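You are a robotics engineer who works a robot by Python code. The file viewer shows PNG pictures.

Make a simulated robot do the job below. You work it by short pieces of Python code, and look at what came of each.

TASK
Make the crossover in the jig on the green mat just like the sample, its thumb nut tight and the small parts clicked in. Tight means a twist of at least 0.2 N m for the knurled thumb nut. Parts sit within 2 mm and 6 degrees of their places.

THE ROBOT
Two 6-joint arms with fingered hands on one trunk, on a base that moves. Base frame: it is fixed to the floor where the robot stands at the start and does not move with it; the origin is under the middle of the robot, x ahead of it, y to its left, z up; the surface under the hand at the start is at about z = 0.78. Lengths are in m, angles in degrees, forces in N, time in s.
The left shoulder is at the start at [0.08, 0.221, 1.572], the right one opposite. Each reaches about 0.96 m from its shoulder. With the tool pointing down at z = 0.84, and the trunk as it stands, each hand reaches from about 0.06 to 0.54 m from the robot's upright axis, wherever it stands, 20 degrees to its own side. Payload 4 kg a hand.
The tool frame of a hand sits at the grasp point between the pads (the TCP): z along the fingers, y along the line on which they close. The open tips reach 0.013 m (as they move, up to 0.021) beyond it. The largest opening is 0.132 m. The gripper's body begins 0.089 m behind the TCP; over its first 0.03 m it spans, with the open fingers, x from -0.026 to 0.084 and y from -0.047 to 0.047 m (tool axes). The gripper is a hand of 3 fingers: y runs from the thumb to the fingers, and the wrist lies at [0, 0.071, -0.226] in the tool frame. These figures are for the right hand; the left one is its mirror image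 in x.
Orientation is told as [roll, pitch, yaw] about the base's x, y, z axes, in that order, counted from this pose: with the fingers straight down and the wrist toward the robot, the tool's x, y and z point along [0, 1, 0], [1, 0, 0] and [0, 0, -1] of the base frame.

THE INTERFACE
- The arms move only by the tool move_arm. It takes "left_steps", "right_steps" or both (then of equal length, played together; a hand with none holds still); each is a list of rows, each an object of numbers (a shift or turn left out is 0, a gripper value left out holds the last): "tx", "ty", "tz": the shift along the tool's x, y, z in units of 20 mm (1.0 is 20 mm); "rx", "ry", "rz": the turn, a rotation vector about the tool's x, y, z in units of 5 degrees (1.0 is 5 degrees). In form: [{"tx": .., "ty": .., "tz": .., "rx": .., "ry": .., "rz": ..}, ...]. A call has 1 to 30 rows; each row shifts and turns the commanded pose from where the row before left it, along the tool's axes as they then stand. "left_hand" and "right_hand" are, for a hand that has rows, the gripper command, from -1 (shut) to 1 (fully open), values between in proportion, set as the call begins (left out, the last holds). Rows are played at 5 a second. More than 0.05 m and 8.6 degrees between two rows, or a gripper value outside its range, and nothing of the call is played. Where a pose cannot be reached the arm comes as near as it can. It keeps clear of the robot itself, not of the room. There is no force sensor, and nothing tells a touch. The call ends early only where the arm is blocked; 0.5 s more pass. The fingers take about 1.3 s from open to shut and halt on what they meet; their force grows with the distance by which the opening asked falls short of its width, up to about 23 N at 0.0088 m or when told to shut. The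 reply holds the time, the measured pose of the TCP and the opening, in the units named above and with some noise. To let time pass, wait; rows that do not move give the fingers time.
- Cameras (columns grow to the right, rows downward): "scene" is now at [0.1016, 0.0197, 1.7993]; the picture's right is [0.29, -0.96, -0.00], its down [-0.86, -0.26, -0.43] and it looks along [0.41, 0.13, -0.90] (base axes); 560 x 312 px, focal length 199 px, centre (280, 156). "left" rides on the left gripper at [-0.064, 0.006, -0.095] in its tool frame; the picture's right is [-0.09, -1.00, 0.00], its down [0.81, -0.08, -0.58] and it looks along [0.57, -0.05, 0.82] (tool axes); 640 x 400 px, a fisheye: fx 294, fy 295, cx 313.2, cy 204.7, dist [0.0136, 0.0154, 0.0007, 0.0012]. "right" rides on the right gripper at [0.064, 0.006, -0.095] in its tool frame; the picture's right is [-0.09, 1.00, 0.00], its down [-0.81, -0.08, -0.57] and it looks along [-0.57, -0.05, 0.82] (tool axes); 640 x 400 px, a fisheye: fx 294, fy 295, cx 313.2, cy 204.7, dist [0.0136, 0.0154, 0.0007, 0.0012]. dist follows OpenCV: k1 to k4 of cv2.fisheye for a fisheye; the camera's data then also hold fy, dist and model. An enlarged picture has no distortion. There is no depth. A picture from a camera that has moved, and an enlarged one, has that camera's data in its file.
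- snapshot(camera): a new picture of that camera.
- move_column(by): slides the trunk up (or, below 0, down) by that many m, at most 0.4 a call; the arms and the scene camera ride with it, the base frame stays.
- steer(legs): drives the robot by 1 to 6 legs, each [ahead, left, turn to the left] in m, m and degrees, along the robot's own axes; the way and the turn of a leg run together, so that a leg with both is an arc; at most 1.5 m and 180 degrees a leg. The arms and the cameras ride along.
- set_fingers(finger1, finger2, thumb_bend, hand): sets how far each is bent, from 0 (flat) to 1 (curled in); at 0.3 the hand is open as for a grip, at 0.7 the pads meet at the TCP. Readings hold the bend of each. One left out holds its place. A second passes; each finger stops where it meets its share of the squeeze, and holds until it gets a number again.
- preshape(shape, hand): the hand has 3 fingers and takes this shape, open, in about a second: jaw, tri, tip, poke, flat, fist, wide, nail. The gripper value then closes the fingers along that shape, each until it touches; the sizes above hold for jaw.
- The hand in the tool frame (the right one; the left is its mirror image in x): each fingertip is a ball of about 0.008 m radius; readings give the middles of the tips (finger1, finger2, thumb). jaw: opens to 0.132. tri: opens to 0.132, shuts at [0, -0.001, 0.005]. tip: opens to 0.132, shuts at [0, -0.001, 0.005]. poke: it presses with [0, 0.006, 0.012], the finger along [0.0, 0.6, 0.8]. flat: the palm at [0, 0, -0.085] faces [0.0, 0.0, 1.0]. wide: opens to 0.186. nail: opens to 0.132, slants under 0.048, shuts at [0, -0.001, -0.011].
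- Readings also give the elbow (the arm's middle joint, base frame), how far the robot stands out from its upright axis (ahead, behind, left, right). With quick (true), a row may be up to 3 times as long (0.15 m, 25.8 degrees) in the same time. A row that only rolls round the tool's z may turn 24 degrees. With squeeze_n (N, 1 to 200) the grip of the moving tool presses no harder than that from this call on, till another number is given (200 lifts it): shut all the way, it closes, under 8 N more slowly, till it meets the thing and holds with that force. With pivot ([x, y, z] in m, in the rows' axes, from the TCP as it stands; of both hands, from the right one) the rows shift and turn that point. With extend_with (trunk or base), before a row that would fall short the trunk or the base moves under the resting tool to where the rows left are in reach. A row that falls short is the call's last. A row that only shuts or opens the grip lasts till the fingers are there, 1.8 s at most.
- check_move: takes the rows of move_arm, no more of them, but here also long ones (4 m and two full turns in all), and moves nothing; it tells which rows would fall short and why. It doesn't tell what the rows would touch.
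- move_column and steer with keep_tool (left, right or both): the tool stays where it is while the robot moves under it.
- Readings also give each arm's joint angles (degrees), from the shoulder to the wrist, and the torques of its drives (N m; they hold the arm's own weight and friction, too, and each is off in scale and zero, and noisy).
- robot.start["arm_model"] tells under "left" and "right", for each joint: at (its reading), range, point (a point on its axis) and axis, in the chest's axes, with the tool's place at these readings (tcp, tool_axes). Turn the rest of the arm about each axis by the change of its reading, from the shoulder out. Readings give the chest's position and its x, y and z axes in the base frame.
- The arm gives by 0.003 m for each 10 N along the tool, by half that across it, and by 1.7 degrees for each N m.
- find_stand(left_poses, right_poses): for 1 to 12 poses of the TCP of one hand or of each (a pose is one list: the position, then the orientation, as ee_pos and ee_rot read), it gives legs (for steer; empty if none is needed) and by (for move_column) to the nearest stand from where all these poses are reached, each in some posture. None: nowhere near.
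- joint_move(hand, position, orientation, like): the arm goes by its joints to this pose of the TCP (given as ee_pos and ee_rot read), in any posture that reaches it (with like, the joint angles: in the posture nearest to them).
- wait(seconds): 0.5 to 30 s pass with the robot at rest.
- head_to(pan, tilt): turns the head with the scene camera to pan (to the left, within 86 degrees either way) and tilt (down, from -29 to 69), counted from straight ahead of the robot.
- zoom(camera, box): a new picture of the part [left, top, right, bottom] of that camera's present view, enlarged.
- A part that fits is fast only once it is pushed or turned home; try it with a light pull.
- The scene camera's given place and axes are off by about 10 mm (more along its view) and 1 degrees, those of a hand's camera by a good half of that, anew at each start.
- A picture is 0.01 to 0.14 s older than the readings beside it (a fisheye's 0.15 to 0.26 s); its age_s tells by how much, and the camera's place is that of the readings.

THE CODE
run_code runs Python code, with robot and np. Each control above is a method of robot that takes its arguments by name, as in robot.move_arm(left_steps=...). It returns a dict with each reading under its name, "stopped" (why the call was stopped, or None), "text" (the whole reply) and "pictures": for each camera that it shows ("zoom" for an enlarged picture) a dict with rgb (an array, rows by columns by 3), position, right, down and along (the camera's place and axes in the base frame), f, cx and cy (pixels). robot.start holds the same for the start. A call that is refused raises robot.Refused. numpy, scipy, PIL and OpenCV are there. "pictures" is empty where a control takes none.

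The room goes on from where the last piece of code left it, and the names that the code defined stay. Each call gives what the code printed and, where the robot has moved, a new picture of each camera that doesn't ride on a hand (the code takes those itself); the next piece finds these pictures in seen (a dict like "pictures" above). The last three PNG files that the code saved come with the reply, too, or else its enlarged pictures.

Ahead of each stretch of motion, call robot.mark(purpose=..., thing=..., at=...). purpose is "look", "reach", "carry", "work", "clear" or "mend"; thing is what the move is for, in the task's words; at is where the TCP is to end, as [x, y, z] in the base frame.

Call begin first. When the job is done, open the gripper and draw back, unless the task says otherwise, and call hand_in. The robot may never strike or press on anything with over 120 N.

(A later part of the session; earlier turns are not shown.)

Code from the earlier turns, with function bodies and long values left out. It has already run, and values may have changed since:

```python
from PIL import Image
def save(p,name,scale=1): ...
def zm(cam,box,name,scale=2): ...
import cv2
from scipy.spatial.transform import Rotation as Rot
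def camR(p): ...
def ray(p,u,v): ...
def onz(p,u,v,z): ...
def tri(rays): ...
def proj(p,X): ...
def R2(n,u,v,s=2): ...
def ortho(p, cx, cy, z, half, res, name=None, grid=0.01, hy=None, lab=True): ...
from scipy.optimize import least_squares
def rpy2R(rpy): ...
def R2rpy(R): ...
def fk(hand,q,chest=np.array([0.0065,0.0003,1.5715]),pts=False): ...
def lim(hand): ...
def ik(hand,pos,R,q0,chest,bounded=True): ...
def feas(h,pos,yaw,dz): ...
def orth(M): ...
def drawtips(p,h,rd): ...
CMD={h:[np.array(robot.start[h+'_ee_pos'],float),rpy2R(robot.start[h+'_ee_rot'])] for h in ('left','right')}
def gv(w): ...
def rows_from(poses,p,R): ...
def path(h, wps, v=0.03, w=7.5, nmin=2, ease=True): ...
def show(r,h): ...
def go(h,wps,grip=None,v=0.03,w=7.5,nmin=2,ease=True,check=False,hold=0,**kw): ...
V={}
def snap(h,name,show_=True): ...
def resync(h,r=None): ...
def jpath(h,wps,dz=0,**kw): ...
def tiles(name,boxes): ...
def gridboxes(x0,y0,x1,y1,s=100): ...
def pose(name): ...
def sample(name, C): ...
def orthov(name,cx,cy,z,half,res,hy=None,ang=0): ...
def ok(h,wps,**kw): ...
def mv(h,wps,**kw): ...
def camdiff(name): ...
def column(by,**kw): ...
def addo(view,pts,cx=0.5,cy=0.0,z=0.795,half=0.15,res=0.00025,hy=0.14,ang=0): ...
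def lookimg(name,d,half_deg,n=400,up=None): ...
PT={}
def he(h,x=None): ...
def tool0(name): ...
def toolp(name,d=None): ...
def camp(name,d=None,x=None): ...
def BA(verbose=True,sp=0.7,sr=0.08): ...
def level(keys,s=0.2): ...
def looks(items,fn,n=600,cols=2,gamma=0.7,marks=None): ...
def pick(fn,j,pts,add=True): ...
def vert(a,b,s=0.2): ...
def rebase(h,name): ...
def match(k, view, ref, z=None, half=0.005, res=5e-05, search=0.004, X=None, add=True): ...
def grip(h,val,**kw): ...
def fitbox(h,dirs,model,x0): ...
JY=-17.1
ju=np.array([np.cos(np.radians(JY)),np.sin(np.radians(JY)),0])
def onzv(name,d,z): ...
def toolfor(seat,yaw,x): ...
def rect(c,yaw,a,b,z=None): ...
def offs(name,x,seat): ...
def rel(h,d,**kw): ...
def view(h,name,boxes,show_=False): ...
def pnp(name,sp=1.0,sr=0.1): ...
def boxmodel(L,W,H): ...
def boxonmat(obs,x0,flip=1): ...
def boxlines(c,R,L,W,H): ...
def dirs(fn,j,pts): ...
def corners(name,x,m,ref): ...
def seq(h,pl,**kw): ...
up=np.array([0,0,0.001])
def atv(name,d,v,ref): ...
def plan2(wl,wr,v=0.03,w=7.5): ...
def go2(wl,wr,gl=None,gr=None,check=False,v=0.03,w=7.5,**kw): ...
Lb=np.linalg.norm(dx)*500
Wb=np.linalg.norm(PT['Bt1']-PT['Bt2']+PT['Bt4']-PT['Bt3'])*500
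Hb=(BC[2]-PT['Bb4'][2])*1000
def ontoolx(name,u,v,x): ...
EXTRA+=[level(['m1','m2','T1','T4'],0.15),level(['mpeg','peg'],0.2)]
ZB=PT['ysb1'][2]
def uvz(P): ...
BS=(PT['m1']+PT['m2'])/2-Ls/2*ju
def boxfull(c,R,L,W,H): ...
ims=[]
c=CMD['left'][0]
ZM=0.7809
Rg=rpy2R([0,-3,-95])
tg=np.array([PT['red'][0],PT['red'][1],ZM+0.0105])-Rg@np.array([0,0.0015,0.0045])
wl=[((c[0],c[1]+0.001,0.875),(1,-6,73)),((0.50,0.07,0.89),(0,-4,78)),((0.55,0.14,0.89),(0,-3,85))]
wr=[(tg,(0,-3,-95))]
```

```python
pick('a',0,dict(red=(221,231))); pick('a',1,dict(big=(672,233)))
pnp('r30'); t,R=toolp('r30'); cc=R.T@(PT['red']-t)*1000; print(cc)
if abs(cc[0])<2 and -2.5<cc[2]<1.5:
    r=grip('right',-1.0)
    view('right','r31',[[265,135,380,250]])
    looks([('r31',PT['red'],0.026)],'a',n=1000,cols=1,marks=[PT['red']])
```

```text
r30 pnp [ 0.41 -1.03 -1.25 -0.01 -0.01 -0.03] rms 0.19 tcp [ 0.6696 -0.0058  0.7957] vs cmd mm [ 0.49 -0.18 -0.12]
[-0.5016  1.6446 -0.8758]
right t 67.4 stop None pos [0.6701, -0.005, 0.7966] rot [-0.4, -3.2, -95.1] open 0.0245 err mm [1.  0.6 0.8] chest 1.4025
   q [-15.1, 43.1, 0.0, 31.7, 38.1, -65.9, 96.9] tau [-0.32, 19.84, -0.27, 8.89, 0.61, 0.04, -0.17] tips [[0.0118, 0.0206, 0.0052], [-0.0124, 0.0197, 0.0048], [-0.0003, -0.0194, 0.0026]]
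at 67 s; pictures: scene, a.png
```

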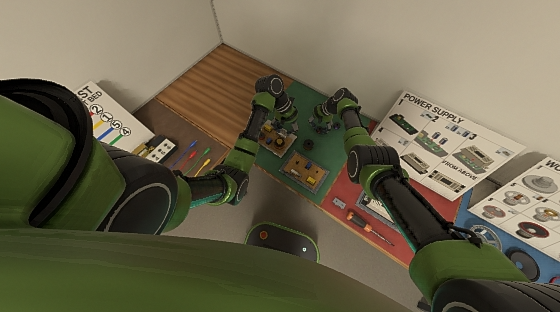

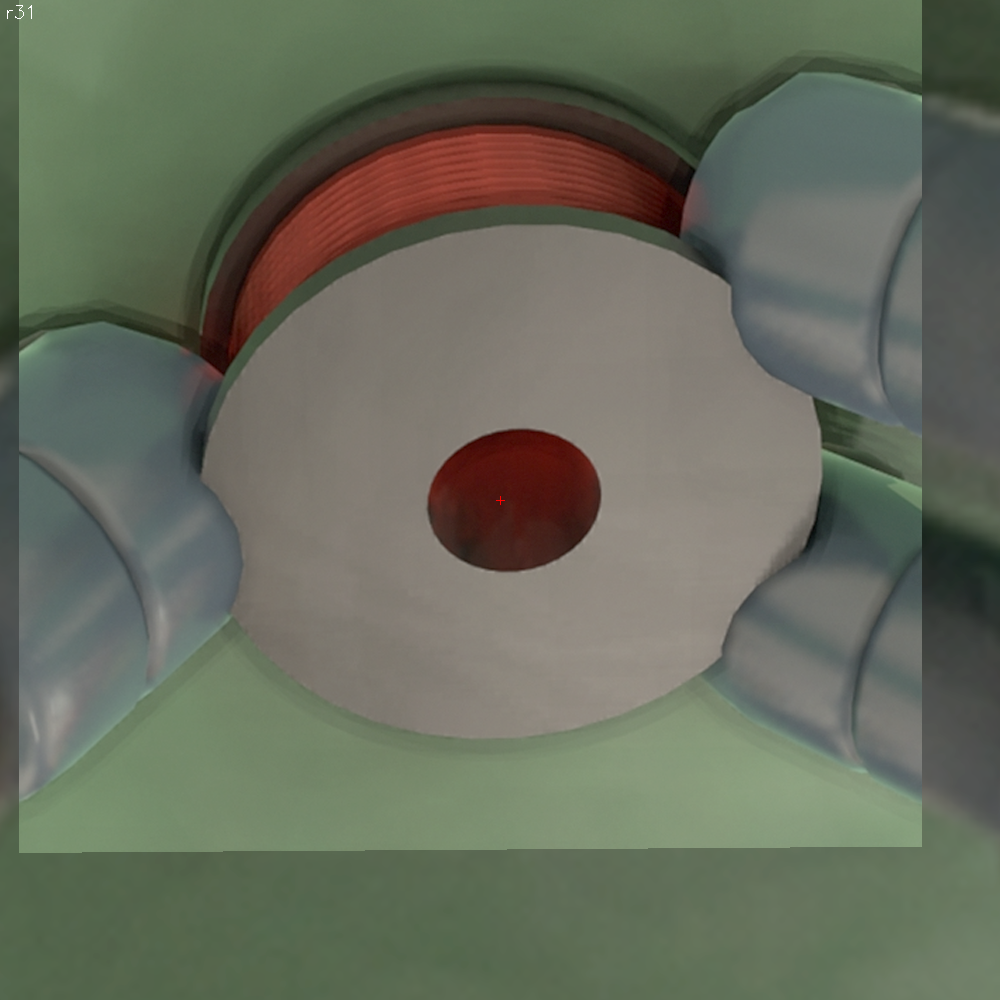

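```python
def fitcirc(h,groups,x0,prior=None):
    # groups: list of (radius mm, height mm above the bottom, [directions in camera axes]); x = bottom centre mm, rx, ry deg
    tc,Rc=he(h); tc=tc*1000
    def f(x):
        Rp=Rot.from_rotvec(np.radians([x[3],x[4],0])).as_matrix(); o=Rp.T@(tc-x[:3]); out=[]
        for Rr,hh,D in groups:
            d=np.array(D)@Rc.T@Rp; P=o+d*((-hh-o[2])/d[:,2:3]); out.append(np.hypot(P[:,0],P[:,1])-Rr)
        return np.concatenate(out)
    s=least_squares(f,np.array(x0[:5],float),loss='soft_l1',f_scale=0.08)
    print('circ',np.round(s.x,2),'med',np.median(abs(s.fun)).round(3),len(s.fun)); return np.r_[s.x,0]
def dl(fn,j,pts): return list(dirs(fn,j,dict(enumerate(pts))).values())
def circ_tool(x,Rr,hh,an):
    Rp=Rot.from_rotvec(np.radians([x[3],x[4],0])).as_matrix()
    return (np.stack([Rr*np.cos(an),Rr*np.sin(an),np.full(len(an),-hh)],1)@Rp.T+x[:3])/1000
def refine(name,x,circles,w=0.35,it=2):
    h=V[name]['hand']; tc,Rc=he(h)
    for _ in range(it):
        groups=[]
        for Rr,hh,a0,a1 in circles:
            an=np.radians(np.arange(a0,a1,3.)); off=np.linspace(-w,w,29)
            C=np.stack([(circ_tool(x,Rr+o_,hh,an)-tc)@Rc for o_ in off],1)
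            I=sample(name,C.reshape(-1,3)).reshape(len(an),len(off),3).astype(np.float32)
            I=cv2.GaussianBlur(I,(7,1),1.3); G=np.linalg.norm(I[:,2:]-I[:,:-2],axis=2); k=G.argmax(1); g=G.max(1)
            good=(k>0)&(k<G.shape[1]-1)&(g>max(1.5,0.35*np.median(g)))
            D=C[np.arange(len(an)),k+1][good]
            if len(D): groups.append((Rr,hh,D/np.linalg.norm(D,axis=1,keepdims=True)))
        x=fitcirc(h,groups,x)
    return x
def circ_world(name,x,circles):
    t,R=toolp(name); return [circ_tool(x,Rr,hh,np.radians(np.arange(a0,a1+1,5.)))@R.T+t for Rr,hh,a0,a1 in circles]
HR=15.9
xc=fitcirc('right',[(16,HR,dl('a',0,[(530,224),(400,245),(300,302),(222,403),(300,684),(400,726),(500,739),(600,724),(680,688),(822,450),(650,243)])),
 (4.46,HR,dl('a',0,[(428,505),(601,495),(520,429),(510,572),(455,451),(578,450),(575,548),(450,553)])),
 (16,0,dl('a',0,[(490,81),(350,115),(250,205),(620,108)]))],[0,2,15,3,0])
CR=[(16,HR,-75,35),(16,HR,140,235),(16,HR,80,100),(4.46,HR,0,360),(16,0,-60,40)]
xc=refine('r31',xc,CR)
PG=PT['mpeg'].copy(); PG[2]=ZB
t,e=toolfor(PG,-62,xc); print(t,e)
rebase('right','r30'); c=CMD['right'][0]
wps=[((c[0],c[1],0.845),(0,-3,-93)),((0.52,-0.045,0.85),(0,-4,-72)),(t+[0,0,0.024],e)]
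jpath('right',wps)
robot.mark(purpose='carry',thing='red coil',at=list(t))
r=mv('right',wps,hold=1)
view('right','r32',[[265,135,380,250]],True); view('left','l9',[],True);
```

```text
circ [ 0.58  1.61 13.54  3.63 -0.14] med 0.039 23
circ [ 0.63  1.39 13.57  4.55  0.24] med 0.021 230
circ [ 0.6   1.36 13.6   4.65  0.2 ] med 0.022 230
[ 0.4448 -0.0446  0.8071] [ -0.1972  -4.645  -61.992 ]
rebase by mm [ 0.5 -0.2 -0.1] rpy [ -0.1  -3.1 -95.2]
[ 0.67  -0.006  0.81 ] [ -0.  -3. -95.] [-15.  42.  36.  37. -69.  99.] 0.0 margin 34
[ 0.658 -0.009  0.836] [ -0.  -3. -92.] [-15.  38.  49.  36. -77. 101.] 0.0 margin 38
[ 0.631 -0.016  0.844] [ -0.  -3. -88.] [-15.  32.  60.  36. -84. 101.] 0.0 margin 31
[ 0.603 -0.023  0.847] [  0.  -3. -84.] [-15.  27.  68.  36. -89. 100.] 0.0 margin 26
[ 0.574 -0.031  0.848] [ -0.  -4. -80.] [-15.  23.  75.  36. -94.  98.] 0.0 margin 21
[ 0.546 -0.037  0.848] [ -0.  -4. -76.] [-15.  18.  82.  37. -98.  97.] 0.0 margin 17
[ 0.517 -0.042  0.846] [ -0.  -4. -72.] [ -15.   14.   87.   37. -101.   95.] 0.0 margin 14
[ 0.488 -0.044  0.841] [ -0.  -4. -68.] [ -16.   10.   92.   37. -103.   92.] 0.0 margin 12
[ 0.459 -0.045  0.835] [ -0.  -5. -64.] [ -18.    7.   95.   36. -105.   90.] 0.0 margin 10
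[ 0.445 -0.045  0.831] [ -0.  -5. -62.] [ -18.    5.   97.   36. -106.   89.] 0.0 margin 9
right t 70.4 stop None pos [0.4454, -0.0429, 0.8327] rot [-0.1, -4.8, -62.0] open 0.0245 err mm [0.6 1.7 1.6] chest 1.4006
   q [-18.7, 4.3, 0.0, 97.5, 36.0, -105.0, 89.3] tau [0.45, 9.47, -0.6, 9.36, 0.48, 0.0, -0.13] tips [[0.0118, 0.0206, 0.0052], [-0.0124, 0.0197, 0.0048], [-0.0003, -0.0194, 0.0026]]
at 70 s; pictures: scene, r32.png, l9.png
```

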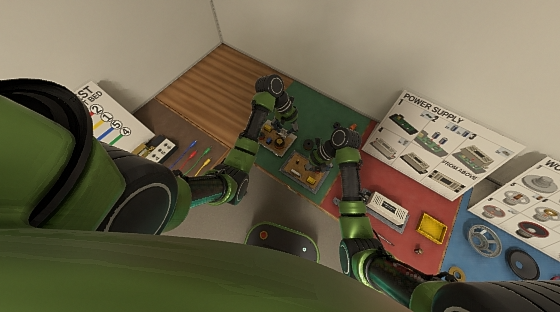

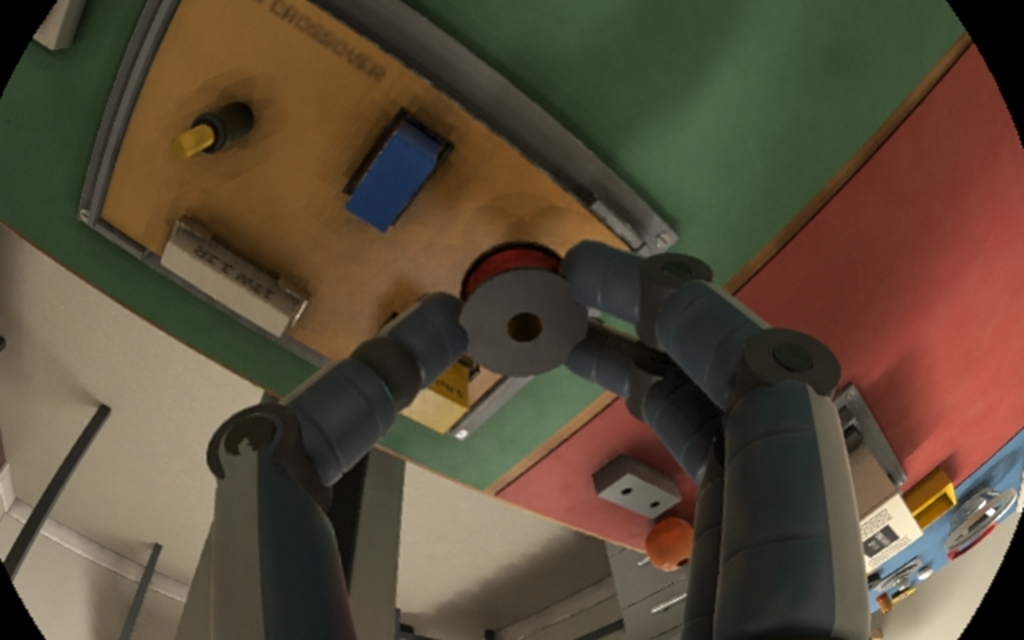

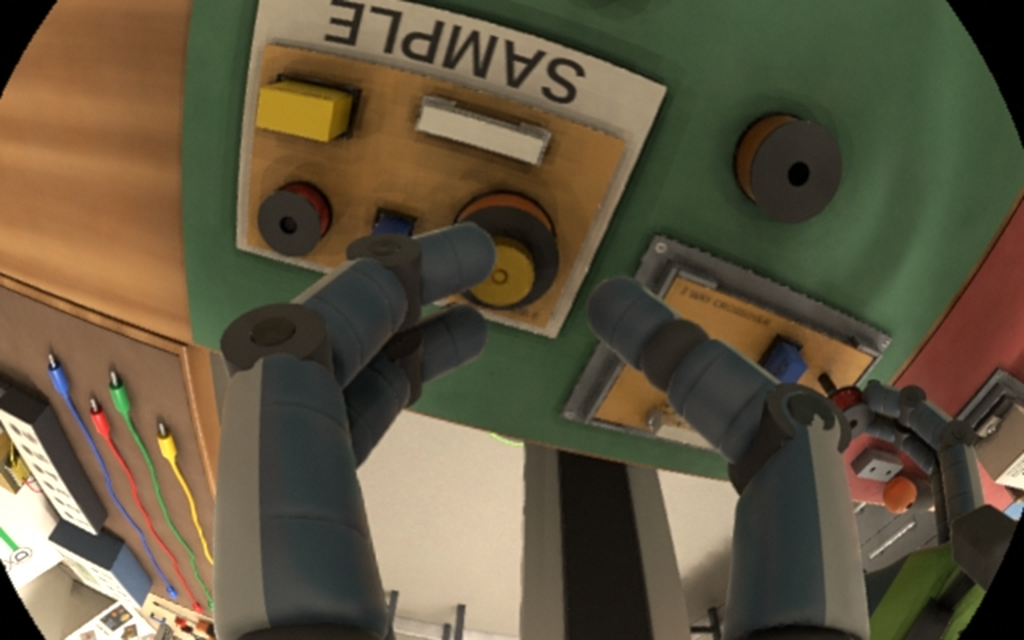

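```python
tiles('r32',[[205,55,295,150],[95,50,170,110],[385,120,445,180],[260,240,320,300],[160,160,220,220],[25,105,85,165]])
tiles('l9',[[495,215,555,275],[385,125,445,185],[465,75,530,140],[285,145,345,205],[330,230,390,290],[465,195,525,255]])
looks([('r32',BS+0.012*ju+[0,0,0.005],0.018),('r32',PT['stud']-[0,0,0.012],0.02),('r32',PT['scrB'],0.014),('r32',PT['scrC'],0.014),('r32',(PT['cR2']+PT['cR3'])/2,0.014),('r32',PT['scrD'],0.014)],'a',n=450,cols=3,marks=[PT[k] for k in ('scrD','scrB','scrC','m1','m2','stud','cR2','cR3')])
looks([('l9',PT['mpeg']+[0,0,0.005],0.025),('l9',PT['scrA'],0.014),('l9',PT['big'],0.03),('l9',PT['snut'],0.016),('l9',PT['scrD'],0.014),('l9',BS+0.008*ju+[0,0,0.005],0.02)],'b',n=450,cols=3,marks=[PT[k] for k in ('scrA','scrD','big','snut','m1','m2','mpeg')])
```

```text
at 70 s; pictures: a.png, b.png
```

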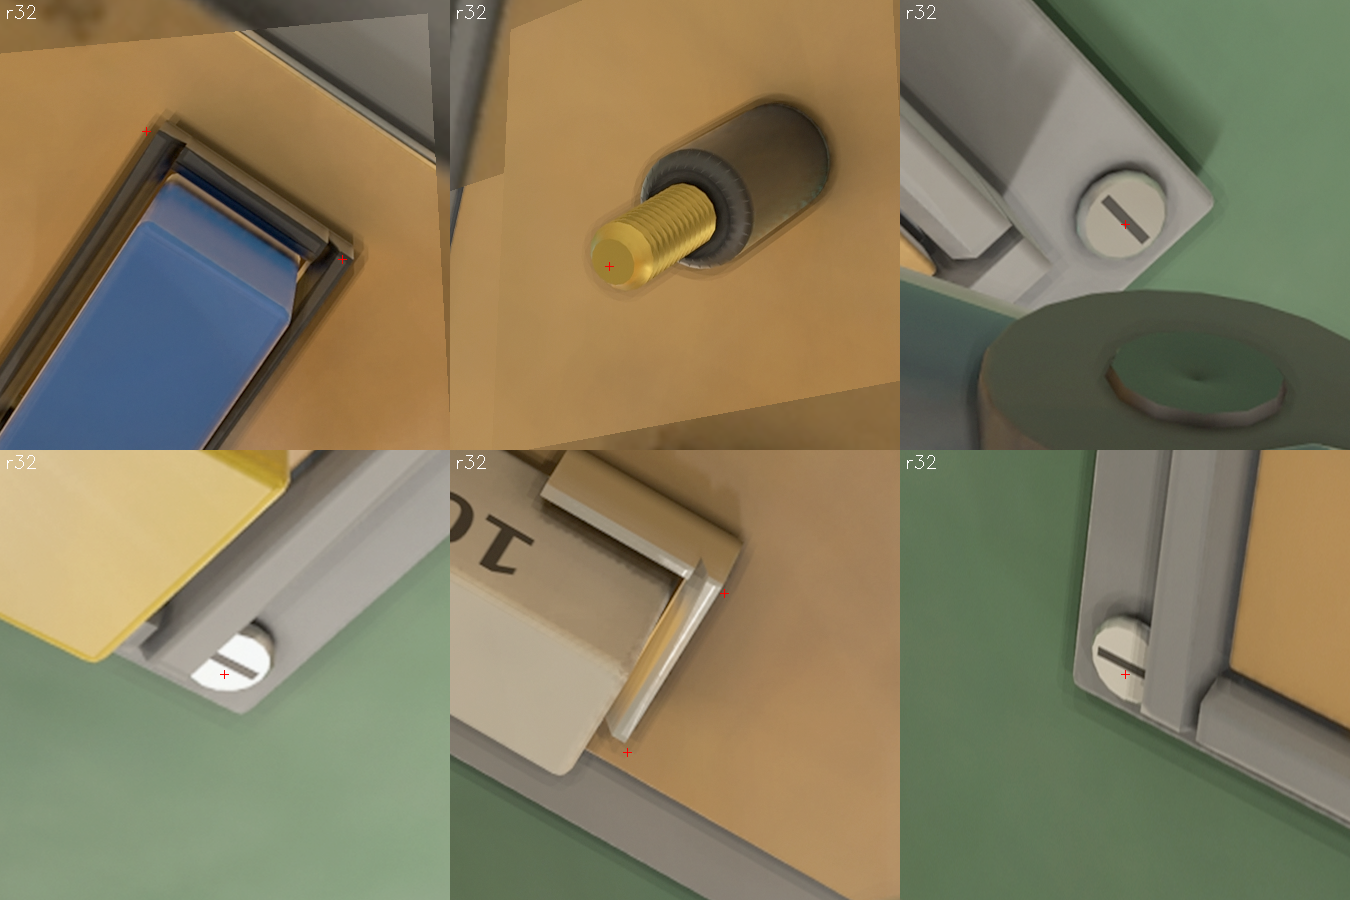

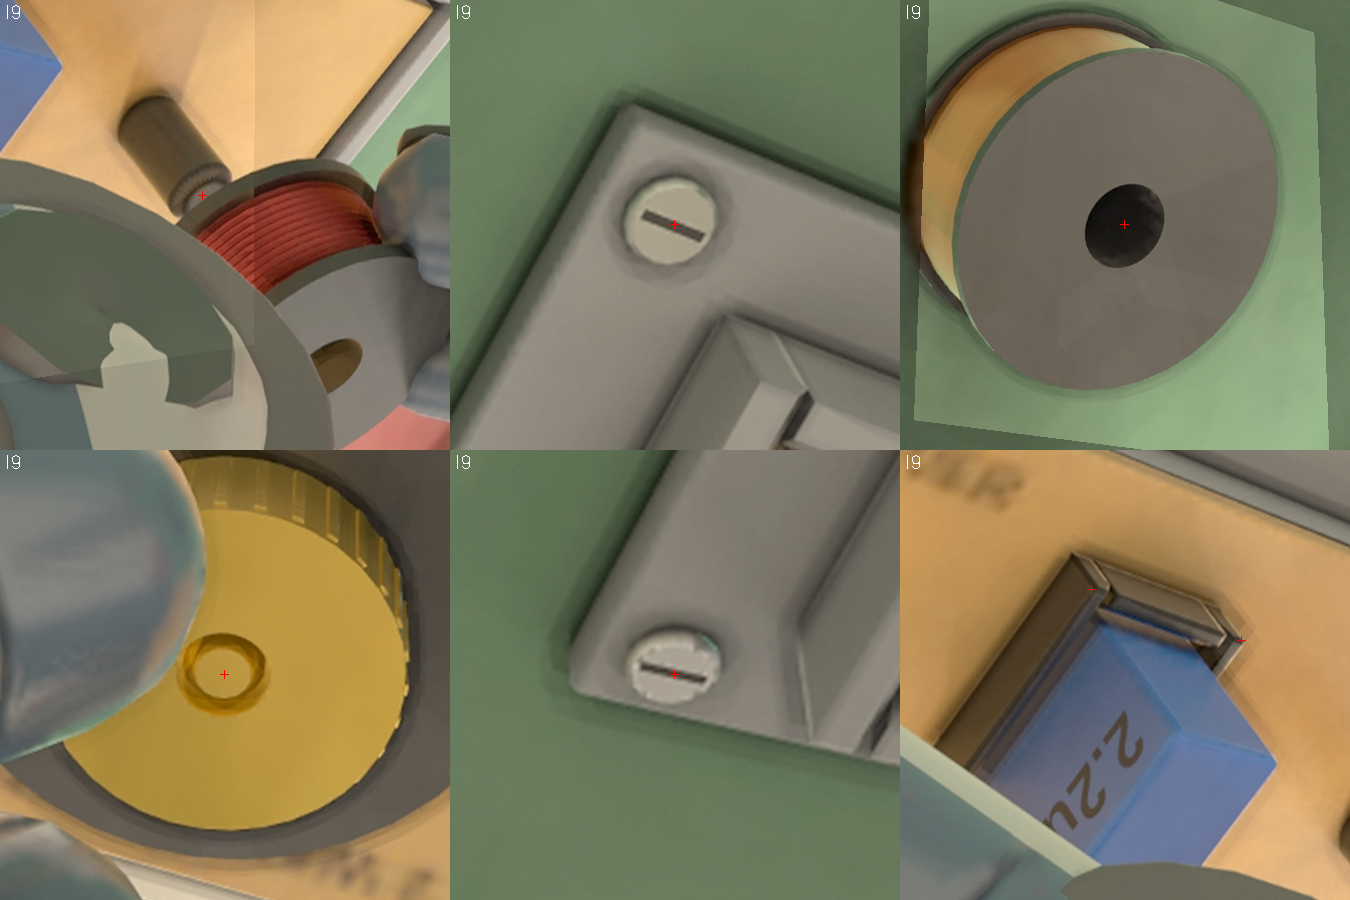

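```python
pick('a',2,dict(scrB=(1125,220))); pick('a',3,dict(scrC=(233,665))); pick('a',5,dict(scrD=(1124,663)))
pick('b',1,dict(scrA=(673,226))); pick('b',2,dict(big=(1124,225))); pick('b',3,dict(snut=(224,674))); pick('b',4,dict(scrD=(673,673)))
pick('a',0,dict(k1=(158,127),k2=(354,259))); pick('b',5,dict(k1=(1095,591),k2=(1242,642)))
stud32=dirs('a',1,dict(s=(612,260)))['s']; cr=dirs('a',4,dict(cR2=(722,587),cR3=(625,744)))
EXTRA+=[level(['k1','k2','T1','T4'],0.15)]
BA(False,sp=1.0); ZB=PT['ysb1'][2]; ZT=PT['T1'][2]
now={'bs1':PT['k1'],'bs2':PT['k2'],**{k:onzv('r32',d,PT[k][2]) for k,d in cr.items()}}
for k,P in now.items(): print(k,uvz(P),uvz(P)-uvz(PT[k]))
def boardfit(now):
    A=np.array([PT[k][:2] for k in now]);B=np.array([P[:2] for P in now.values()]); a=A.mean(0);b=B.mean(0)
    th=np.arctan2(np.cross(A-a,B-b).sum(),((A-a)*(B-b)).sum()); Rm=np.array([[np.cos(th),-np.sin(th)],[np.sin(th),np.cos(th)]])
    print('board turn',np.degrees(th).round(2),'res',np.round(((A-a)@Rm.T+b-B)*1000,2).tolist())
    return lambda P: np.r_[Rm@(P[:2]-a)+b,P[2]]
bf=boardfit(now); PG=bf(PT['peg']); print(uvz(PG),uvz(PT['mpeg']), 'alt',uvz(PT['mpeg']+(PT['k1']+PT['k2']-PT['m1']-PT['m2'])/2))
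print('stud',uvz(onzv('r32',stud32,PT['stud'][2])))
PG[2]=ZB
xc=refine('r32',xc,CR,w=0.6,it=3); offs('r32',xc,PG)
looks([('r32',toolp('r32')[0],0.026)],'c',n=900,cols=1,marks=circ_world('r32',xc,CR))
looks([('l9',PT['mpeg']+[0,0,0.012],0.03)],'d',n=900,cols=1,marks=circ_world('r32',xc,[(16,HR,0,360),(4.46,HR,0,360),(16,0,0,360)])+[PG+[0,0,0.013]])
```

```text
HE right [ 3.29 -1.98 -0.96 -0.1  -0.57 -0.15] [0.36 0.35 0.51 0.08 0.08 0.07]
HE left [ 1.45 10.69 -2.54  0.02  0.44  0.09] [0.41 0.43 0.54 0.1  0.1  0.08]
bs1 [457.55 141.59   5.02] [-0.42  0.2  -0.14]
bs2 [457.47 122.74   4.98] [-0.56 -0.11 -0.19]
cR2 [388.3  132.1    4.75] [-0.42  0.25  0.  ]
cR3 [373.74 132.17   4.74] [-0.27  0.32  0.  ]
board turn -0.19 res [[-0.01, -0.16], [0.15, 0.11], [0.01, 0.01], [-0.15, 0.04]]
[439.91  86.33  13.05] [440.35  86.91  13.04] alt [440.54  86.23  13.08]
stud [426.57 181.52  33.53]
circ [ 0.75  1.32 13.7   4.62  0.31] med 0.024 222
circ [ 0.75  1.34 13.71  4.55  0.33] med 0.039 222
circ [ 0.76  1.32 13.7   4.6   0.33] med 0.039 223
offset u,v,z mm [-0.1   1.23 25.02] rpy [  0.29  -0.25 -62.01]
at 70 s; pictures: c.png, d.png
```

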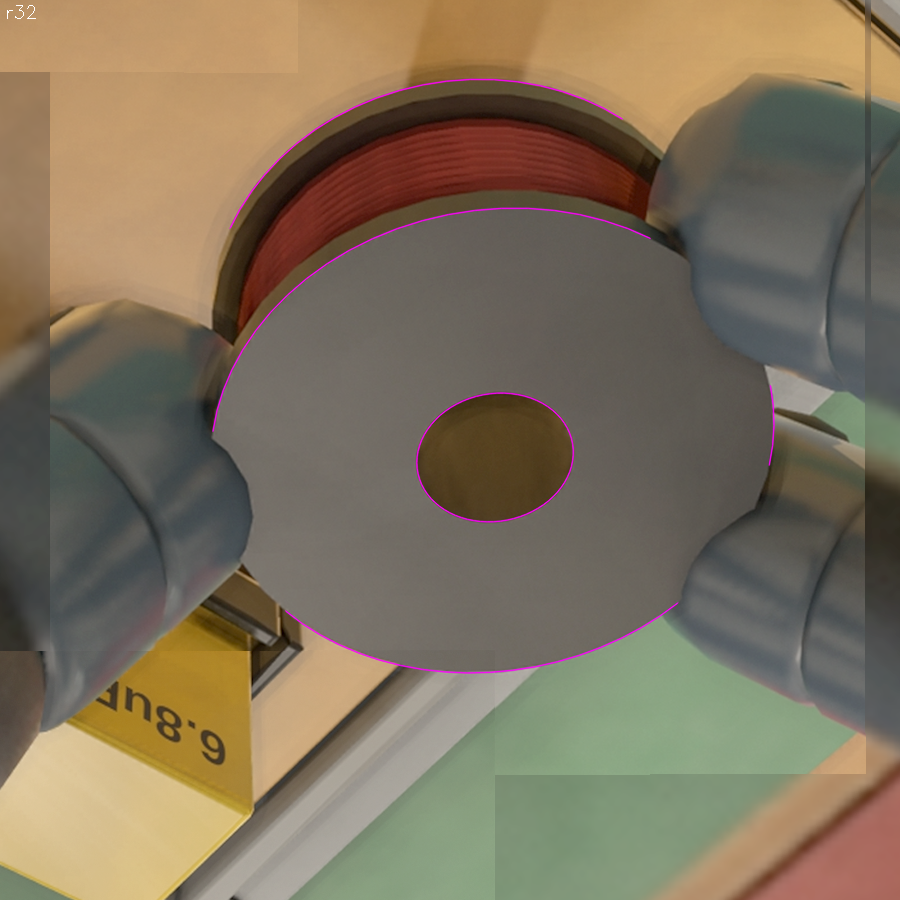

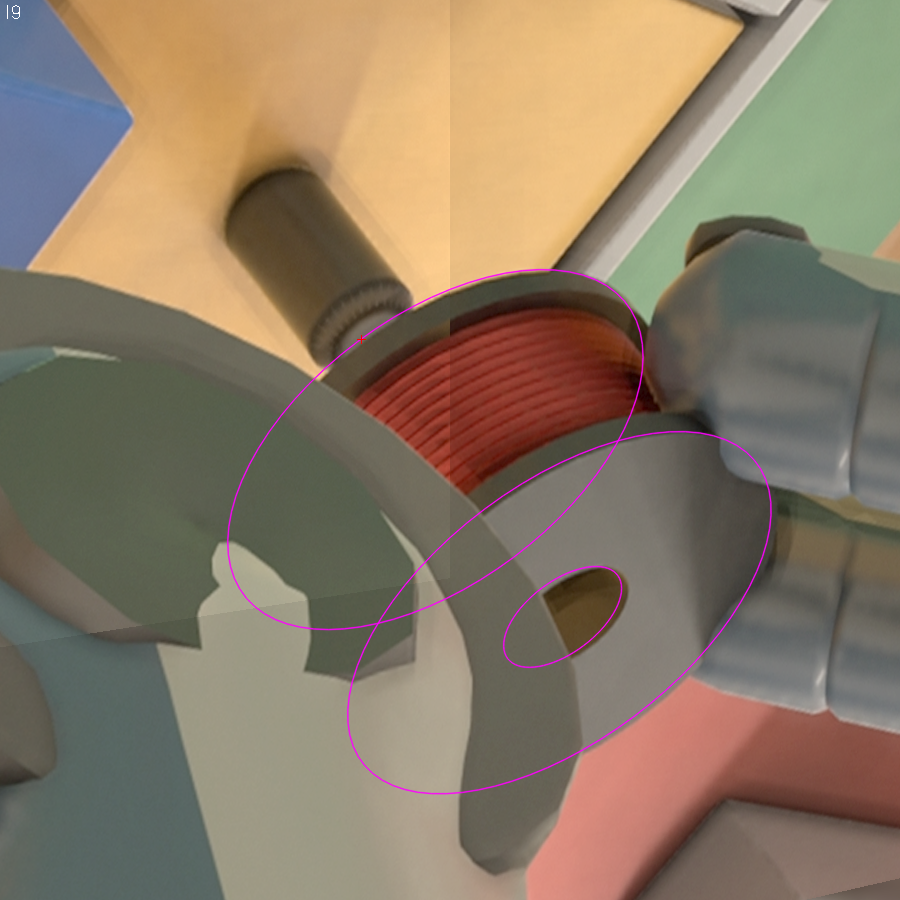

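```python
PG=PG+0.0002*ju; rebase('right','r32')
t,e=toolfor(PG,-62,xc); print(t,e)
r=seq('right',[(t+z*up,e) for z in (22,18,15,12,9,6,4,4)])
view('right','r33',[[265,135,380,250],[205,65,295,160],[385,130,450,195],[260,255,325,320]])
looks([('r33',toolp('r33')[0],0.03),('r33',BS+0.012*ju+[0,0,0.005],0.018),('r33',PT['scrB'],0.014),('r33',PT['scrC'],0.014)],'a',n=550,marks=[PT[k] for k in ('scrB','scrC','k1','k2')])
xc=refine('r33',xc,CR,w=0.6,it=2)
```

```text
rebase by mm [-0.5  0.8  1.1] rpy [ -0.04  -4.84 -62.02]
[ 0.4443 -0.0451  0.8071] [ -0.3297  -4.5975 -61.9868]
right t 72.1 stop None pos [0.4453, -0.0456, 0.8111] rot [-0.6, -4.2, -61.9] open 0.0239 err mm [ 1.  -0.5 -0. ] chest 1.4006
   q [-18.1, 4.4, 0.0, 93.8, 36.1, -102.7, 87.0] tau [0.58, 9.25, -0.63, 9.38, 0.57, -0.09, -0.16] tips [[0.0114, 0.0184, 0.005], [-0.0118, 0.0183, 0.005], [-0.0008, -0.0201, 0.0025]]
circ [ 0.77  1.28 13.82  2.81  0.4 ] med 0.031 218
circ [ 0.9   1.16 13.69  3.07  0.57] med 0.023 226
at 72 s; pictures: scene, a.png
```

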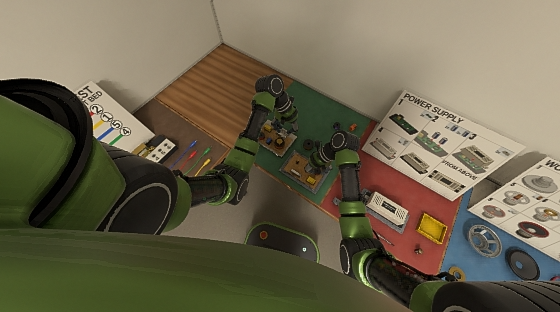

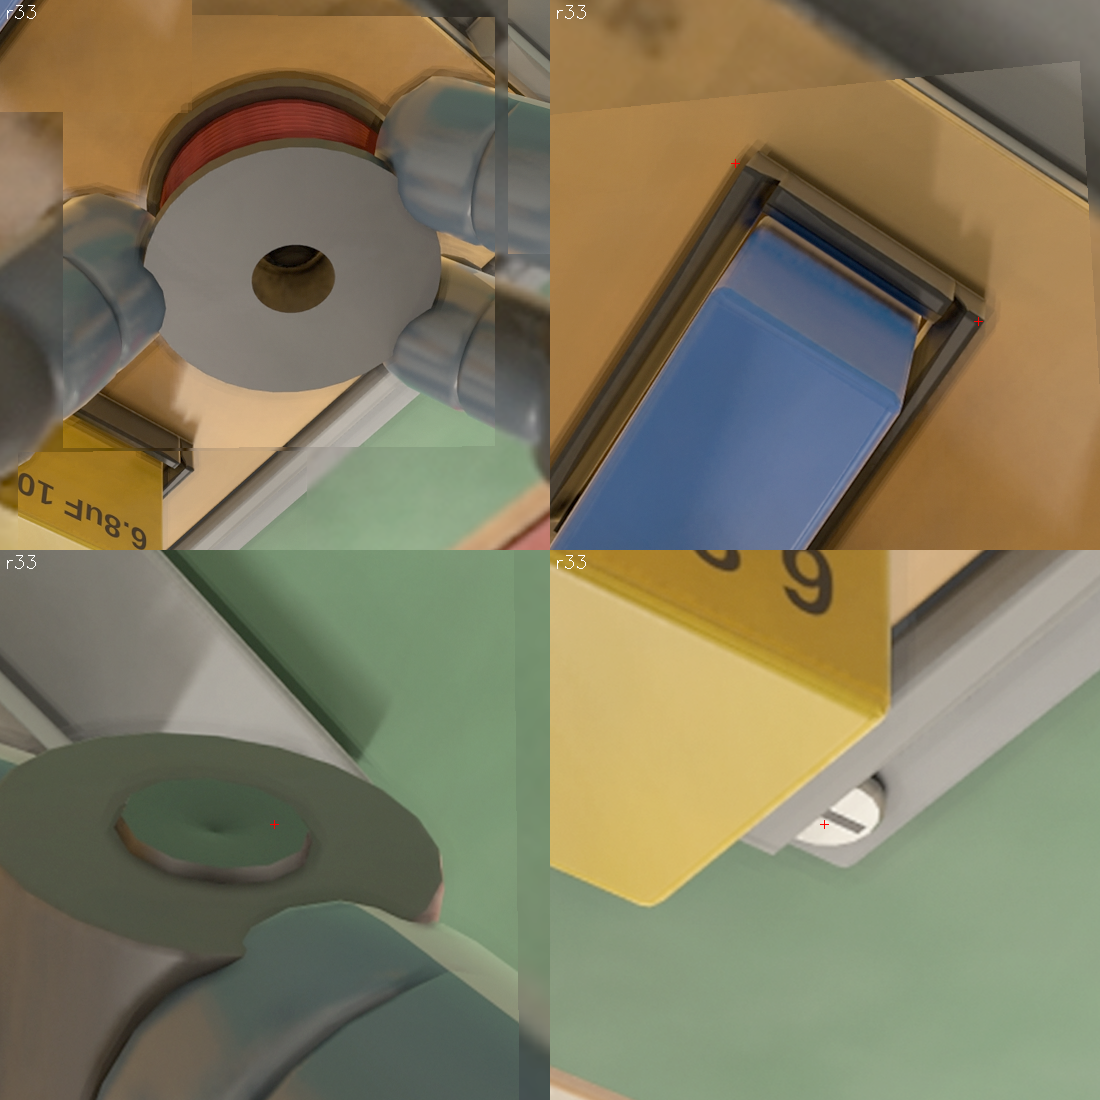

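```python
robot.mark(purpose='work',thing='red coil',at=list(t))
e2=e+[0,1.0,0]
r=seq('right',[(t+1.5*up,(e+e2)/2)]+[(t+z*up,e2) for z in (-1,-3.5,-6,-6)])
view('right','r34',[[265,135,380,250],[205,65,295,160],[260,255,325,320]])
view('left','l10',[[490,210,550,270]]); V['l10']['cal']=V['l9']['cal']
looks([('r34',toolp('r34')[0],0.03),('l10',PG+[0,0,0.01],0.03),('r34',BS+0.012*ju+[0,0,0.005],0.018),('r34',PT['scrC'],0.014)],'a',n=550,marks=[PT[k] for k in ('scrB','scrC','k1','k2')]+[PG+[0,0,HR/1000]])
xc=refine('r34',xc,CR,w=0.7,it=3)
```

```text
right t 73.2 stop None pos [0.4449, -0.0456, 0.8071] rot [-0.3, -3.2, -61.9] open 0.0241 err mm [ 0.6 -0.5  6. ] chest 1.402
   q [-17.7, 4.5, 0.0, 92.7, 36.8, -102.1, 86.1] tau [0.3, 6.57, -0.59, 5.27, -0.07, 0.41, -0.38] tips [[0.0114, 0.0184, 0.005], [-0.012, 0.0193, 0.0047], [0.0001, -0.0193, 0.0034]]
circ [ 1.6   1.22 12.54  3.71  1.23] med 0.035 227
circ [ 1.58  1.23 12.55  3.66  1.22] med 0.045 227
circ [ 1.55  1.22 12.58  3.7   1.2 ] med 0.045 227
at 73 s; pictures: scene, a.png
```

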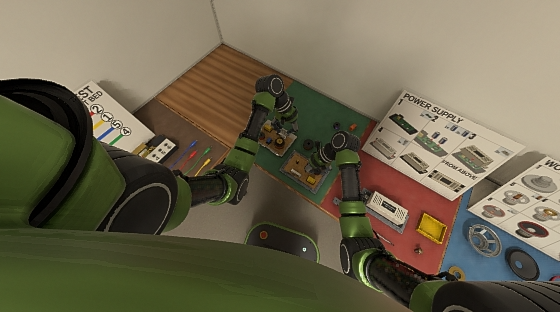

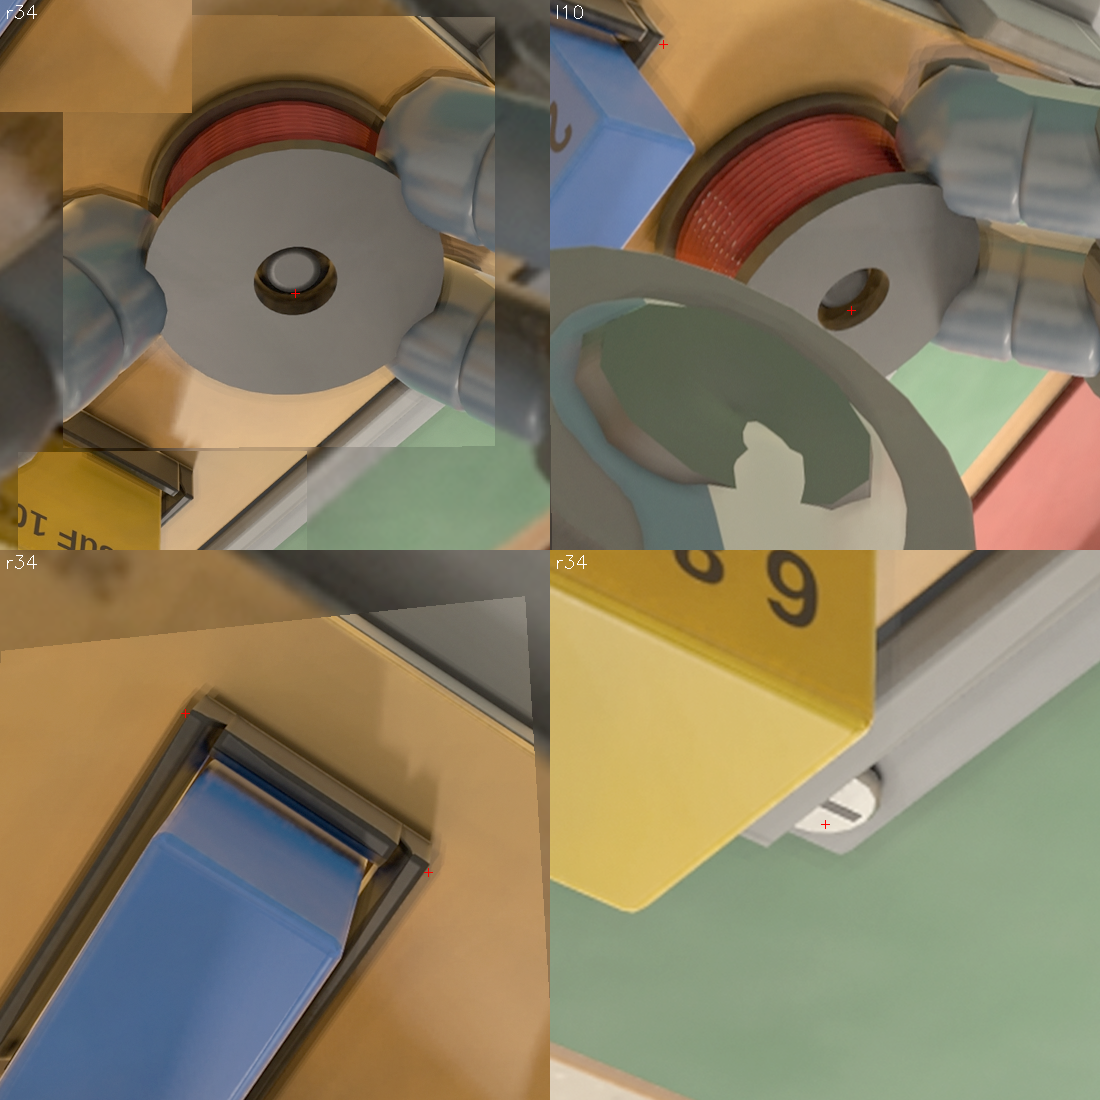

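```python
r=rel('right',[0,0,0.0085],v=0.003,hold=1)
view('right','r35',[[265,135,380,250],[205,65,295,160],[260,255,325,320]]); V['r35']['cal']=V['r34']['cal']
view('left','l11',[[490,210,550,270]]); V['l11']['cal']=V['l9']['cal']
looks([('r34',toolp('r34')[0],0.03),('r35',toolp('r34')[0],0.03),('l10',PG+[0,0,0.01],0.035),('l11',PG+[0,0,0.01],0.035)],'a',n=550,marks=[PT[k] for k in ('scrB','scrC','k1','k2')]+[PG+[0,0,HR/1000]])
```

```text
right t 74.4 stop None pos [0.4457, -0.0464, 0.8083] rot [-0.4, -3.4, -61.9] open 0.0236 err mm [ 1.4 -1.3 -1.3] chest 1.4012
   q [-17.6, 4.4, 0.0, 93.4, 36.9, -102.6, 86.4] tau [-0.57, 9.36, -0.44, 10.1, 0.49, -0.25, -0.13] tips [[0.0114, 0.0184, 0.005], [-0.0121, 0.0179, 0.0044], [-0.0001, -0.0201, 0.0027]]
at 74 s; pictures: scene, a.png
```

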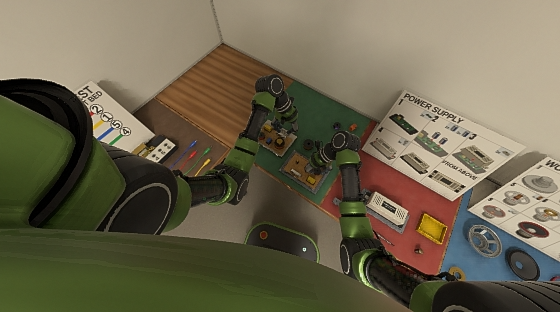

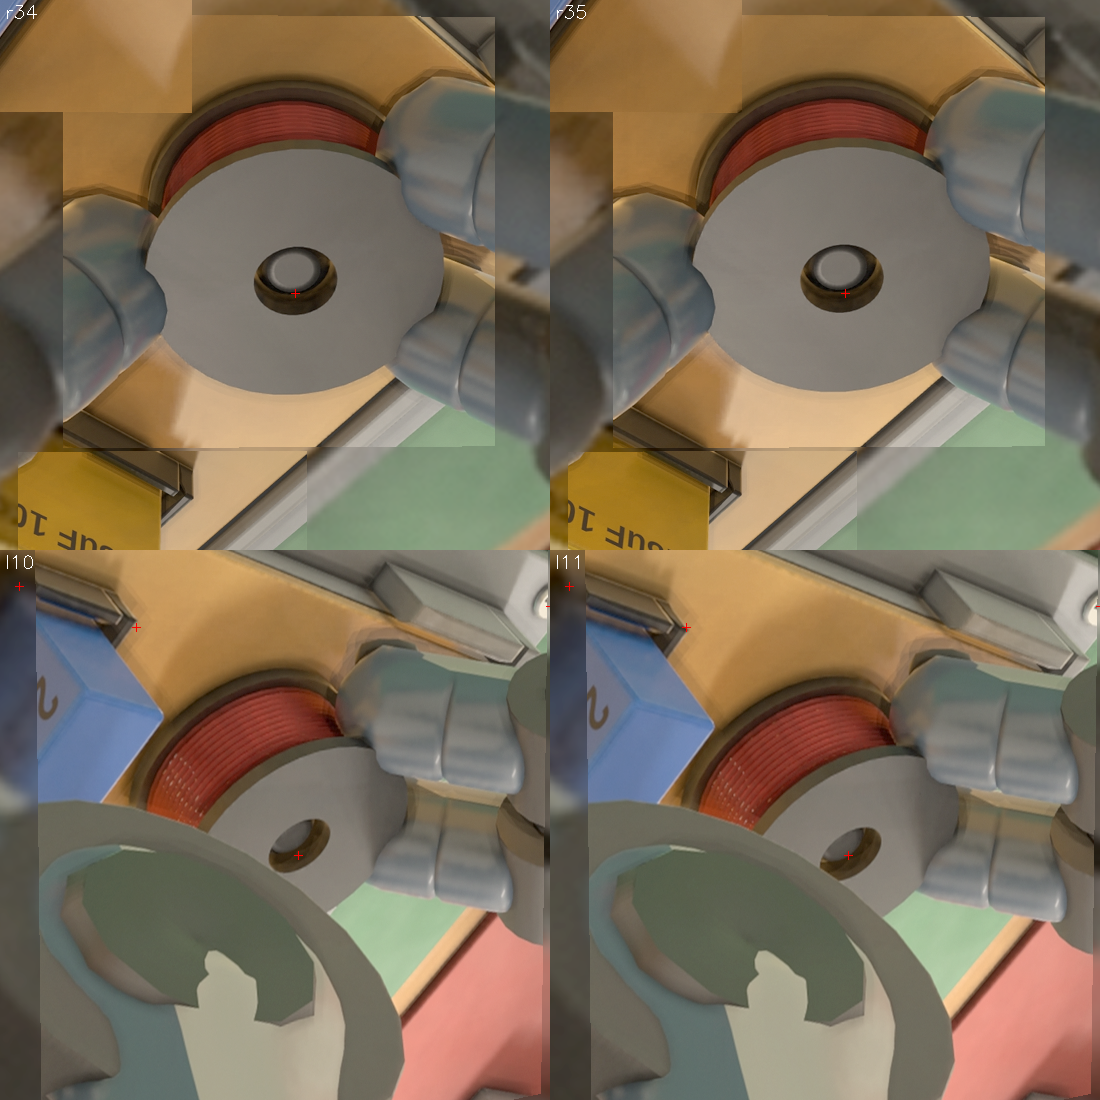

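```python
r=rel('right',[0,0,-0.0025],v=0.003)
robot.mark(purpose='clear',thing='red coil',at=[0.61,-0.15,0.88])
r=grip('right',gv(0.040))
c=CMD['right'][0]; rebase('left','l9')
wr=[((c[0],c[1],0.865),(0,-4,-64)),((0.52,-0.12,0.88),(0,-2,-90)),((0.61,-0.15,0.88),-120)]
Rg=rpy2R([0,-3,62]); tg=np.array([PT['big'][0],PT['big'][1],ZM+0.014])-Rg@np.array([0,0.0012,0.0045])
wl=[((0.56,0.09,0.88),(0,-3,76)),(tg+[0,0,0.036],(0,-3,62))]
jpath('right',wr); jpath('left',wl)
robot.mark(purpose='reach',thing='big coil',at=list(tg))
r=go2(wl,wr,gl=gv(0.060),gr=gv(0.048))
view('left','l12',[],True); view('right','r36',[],True);
```

```text
right t 75.8 stop None pos [0.4455, -0.0467, 0.8065] rot [-0.2, -3.3, -61.9] open 0.0236 err mm [ 1.2 -1.6 -0.6] chest 1.4014
   q [-17.6, 4.4, 0.0, 93.0, 36.9, -102.3, 86.1] tau [0.42, 8.33, -0.43, 8.14, 0.35, -0.08, -0.17] tips [[0.0114, 0.0184, 0.005], [-0.0121, 0.0179, 0.0044], [-0.0001, -0.0201, 0.0027]]
right t 77.4 stop None pos [0.4459, -0.0471, 0.807] rot [-0.1, -3.2, -61.9] open 0.0434 err mm [ 1.6 -2.  -0.1] chest 1.4021
   q [-17.4, 4.4, 0.0, 93.0, 37.0, -102.4, 86.1] tau [-0.12, 7.53, -0.67, 7.18, 0.56, -0.19, -0.12] tips [[0.0118, 0.028, 0.0057], [-0.0121, 0.0278, 0.0051], [-0.0006, -0.0308, 0.0035]]
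rebase by mm [-0.1  0.2  0. ] rpy [-0.21 -2.81 84.7 ]
[ 0.444 -0.045  0.821] [ -0.  -4. -62.] [ -18.    5.   95.   37. -104.   89.] 0.0 margin 11
[ 0.447 -0.047  0.847] [ -0.  -4. -64.] [ -17.    5.   99.   38. -107.   92.] 0.0 margin 8
[ 0.461 -0.061  0.865] [ -0.  -4. -70.] [ -15.    6.  101.   38. -107.   96.] 0.0 margin 8
[ 0.479 -0.08   0.872] [  0.  -3. -76.] [ -11.    7.  101.   39. -106.   99.] 0.0 margin 9
[ 0.499 -0.098  0.875] [ -0.  -3. -83.] [  -8.    9.   99.   39. -104.  102.] 0.0 margin 11
[ 0.519 -0.112  0.878] [  0.  -2. -89.] [  -6.   10.   97.   39. -101.  105.] 0.0 margin 14
[ 0.539 -0.124  0.879] [  0.  -2. -96.] [ -4.  12.  95.  38. -97. 109.] 0.0 margin 18
[ 0.559 -0.133  0.88 ] [   0.   -1. -103.] [ -3.  14.  93.  37. -94. 113.] 0.0 margin 21
[ 0.579 -0.14   0.88 ] [   0.   -1. -110.] [ -2.  16.  90.  36. -89. 117.] 0.0 margin 26
[ 0.6   -0.147  0.88 ] [   0.   -0. -117.] [ -1.  18.  88.  35. -85. 121.] 0.0 margin 30
[ 0.61 -0.15  0.88] [   0.    0. -120.] [ -1.  19.  86.  34. -83. 123.] 0.0 margin 32
[0.552 0.127 0.887] [-0. -3. 82.] [  -4.   17.   91.   39. -106.   98.] 0.0 margin 9
[0.557 0.102 0.881] [-0. -3. 78.] [  -7.   18.   87.   39. -105.   96.] 0.0 margin 10
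[0.561 0.078 0.871] [-0. -3. 73.] [ -10.   20.   83.   38. -104.   93.] 0.0 margin 11
[0.565 0.055 0.857] [-0. -3. 69.] [ -12.   22.   78.   38. -103.   89.] 0.0 margin 12
[0.568 0.033 0.843] [ 0. -3. 64.] [ -15.   24.   72.   37. -102.   85.] 0.0 margin 13
[0.569 0.022 0.835] [ 0. -3. 62.] [ -16.   25.   69.   37. -101.   83.] 0.0 margin 14
left t 81.0 stop None pos [0.5712, 0.0222, 0.8363] rot [0.0, -3.1, 62.2] open 0.06 err mm [1.8 0.2 1. ] chest 1.4011
   q [-15.9, 24.9, 0.0, 69.6, 36.6, -100.6, 83.0] tau [0.58, 16.92, 0.01, 5.96, 0.72, -0.08, -0.17] tips [[-0.0115, 0.0371, 0.0051], [0.0114, 0.038, 0.0047], [-0.0007, -0.039, 0.0042]]
right t 81.0 stop None pos [0.6108, -0.1518, 0.8779] rot [-0.3, 0.0, -119.8] open 0.0487 err mm [ 0.8 -1.8 -2.1] chest 1.4011
   q [-0.8, 18.2, 0.0, 86.1, 34.2, -82.7, 122.8] tau [-0.34, 13.32, -0.57, 9.74, 0.52, 0.12, -0.07] tips [[0.0114, 0.032, 0.0053], [-0.0113, 0.0321, 0.0056], [0.0002, -0.0345, 0.0041]]
at 81 s; pictures: scene, l12.png, r36.png
```

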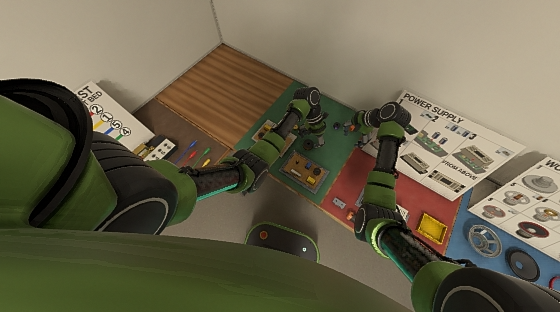

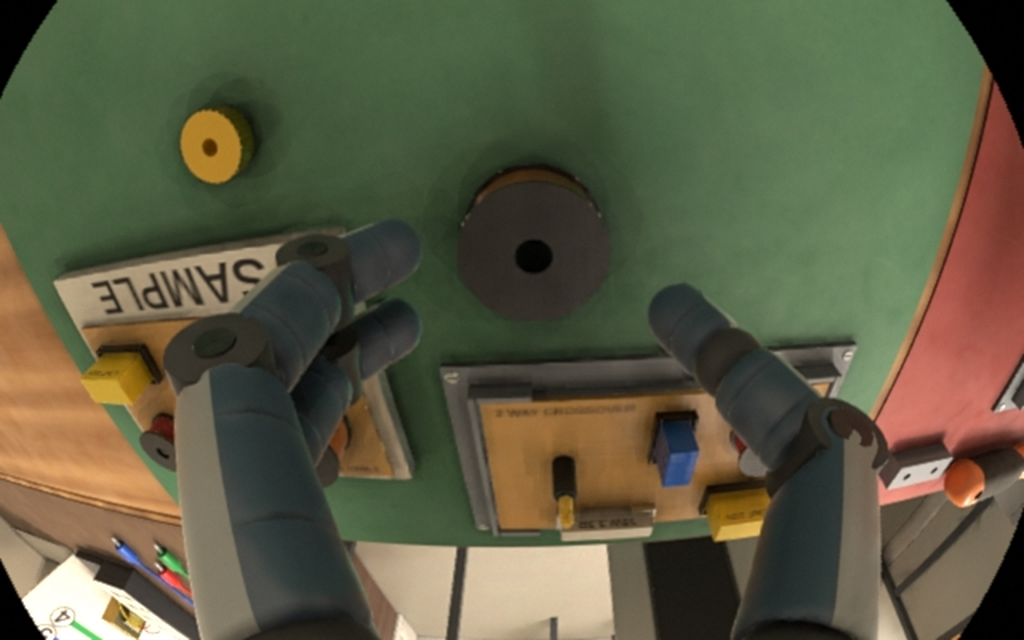

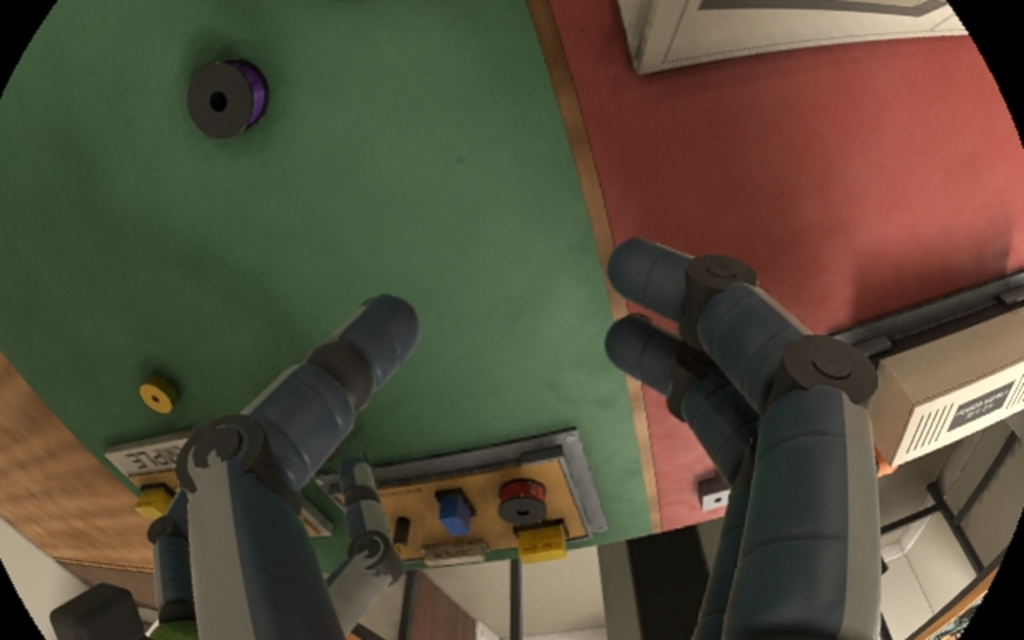

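```python
tiles('l12',[[280,95,390,210],[100,55,170,125],[255,208,310,263],[500,195,555,250],[322,278,382,338],[398,248,458,310]])
tiles('r36',[[222,305,277,360],[328,248,383,303],[345,300,400,355],[70,220,125,275],[260,290,320,345],[175,275,230,330]])
looks([('l12',PT['big'],0.03),('l12',PT['nut'],0.02),('l12',PT['scrA'],0.014),('l12',PT['scrB'],0.014),('l12',PT['stud']-[0,0,0.012],0.022),('l12',BS+0.008*ju+[0,0,0.005],0.02)],'a',n=450,cols=3,marks=[PT[k] for k in ('scrA','scrB','big','nut','k1','k2','stud')])
looks([('r36',PT['stud']-[0,0,0.014],0.024),('r36',PT['nut'],0.02),('r36',PT['scrB'],0.014),('r36',PT['scrC'],0.014),('r36',PT['scrA'],0.014),('r36',BS+0.008*ju+[0,0,0.005],0.02)],'b',n=450,cols=3,marks=[PT[k] for k in ('scrA','scrB','scrC','nut','k1','k2','stud')])
```

```text
at 81 s; pictures: a.png, b.png
```

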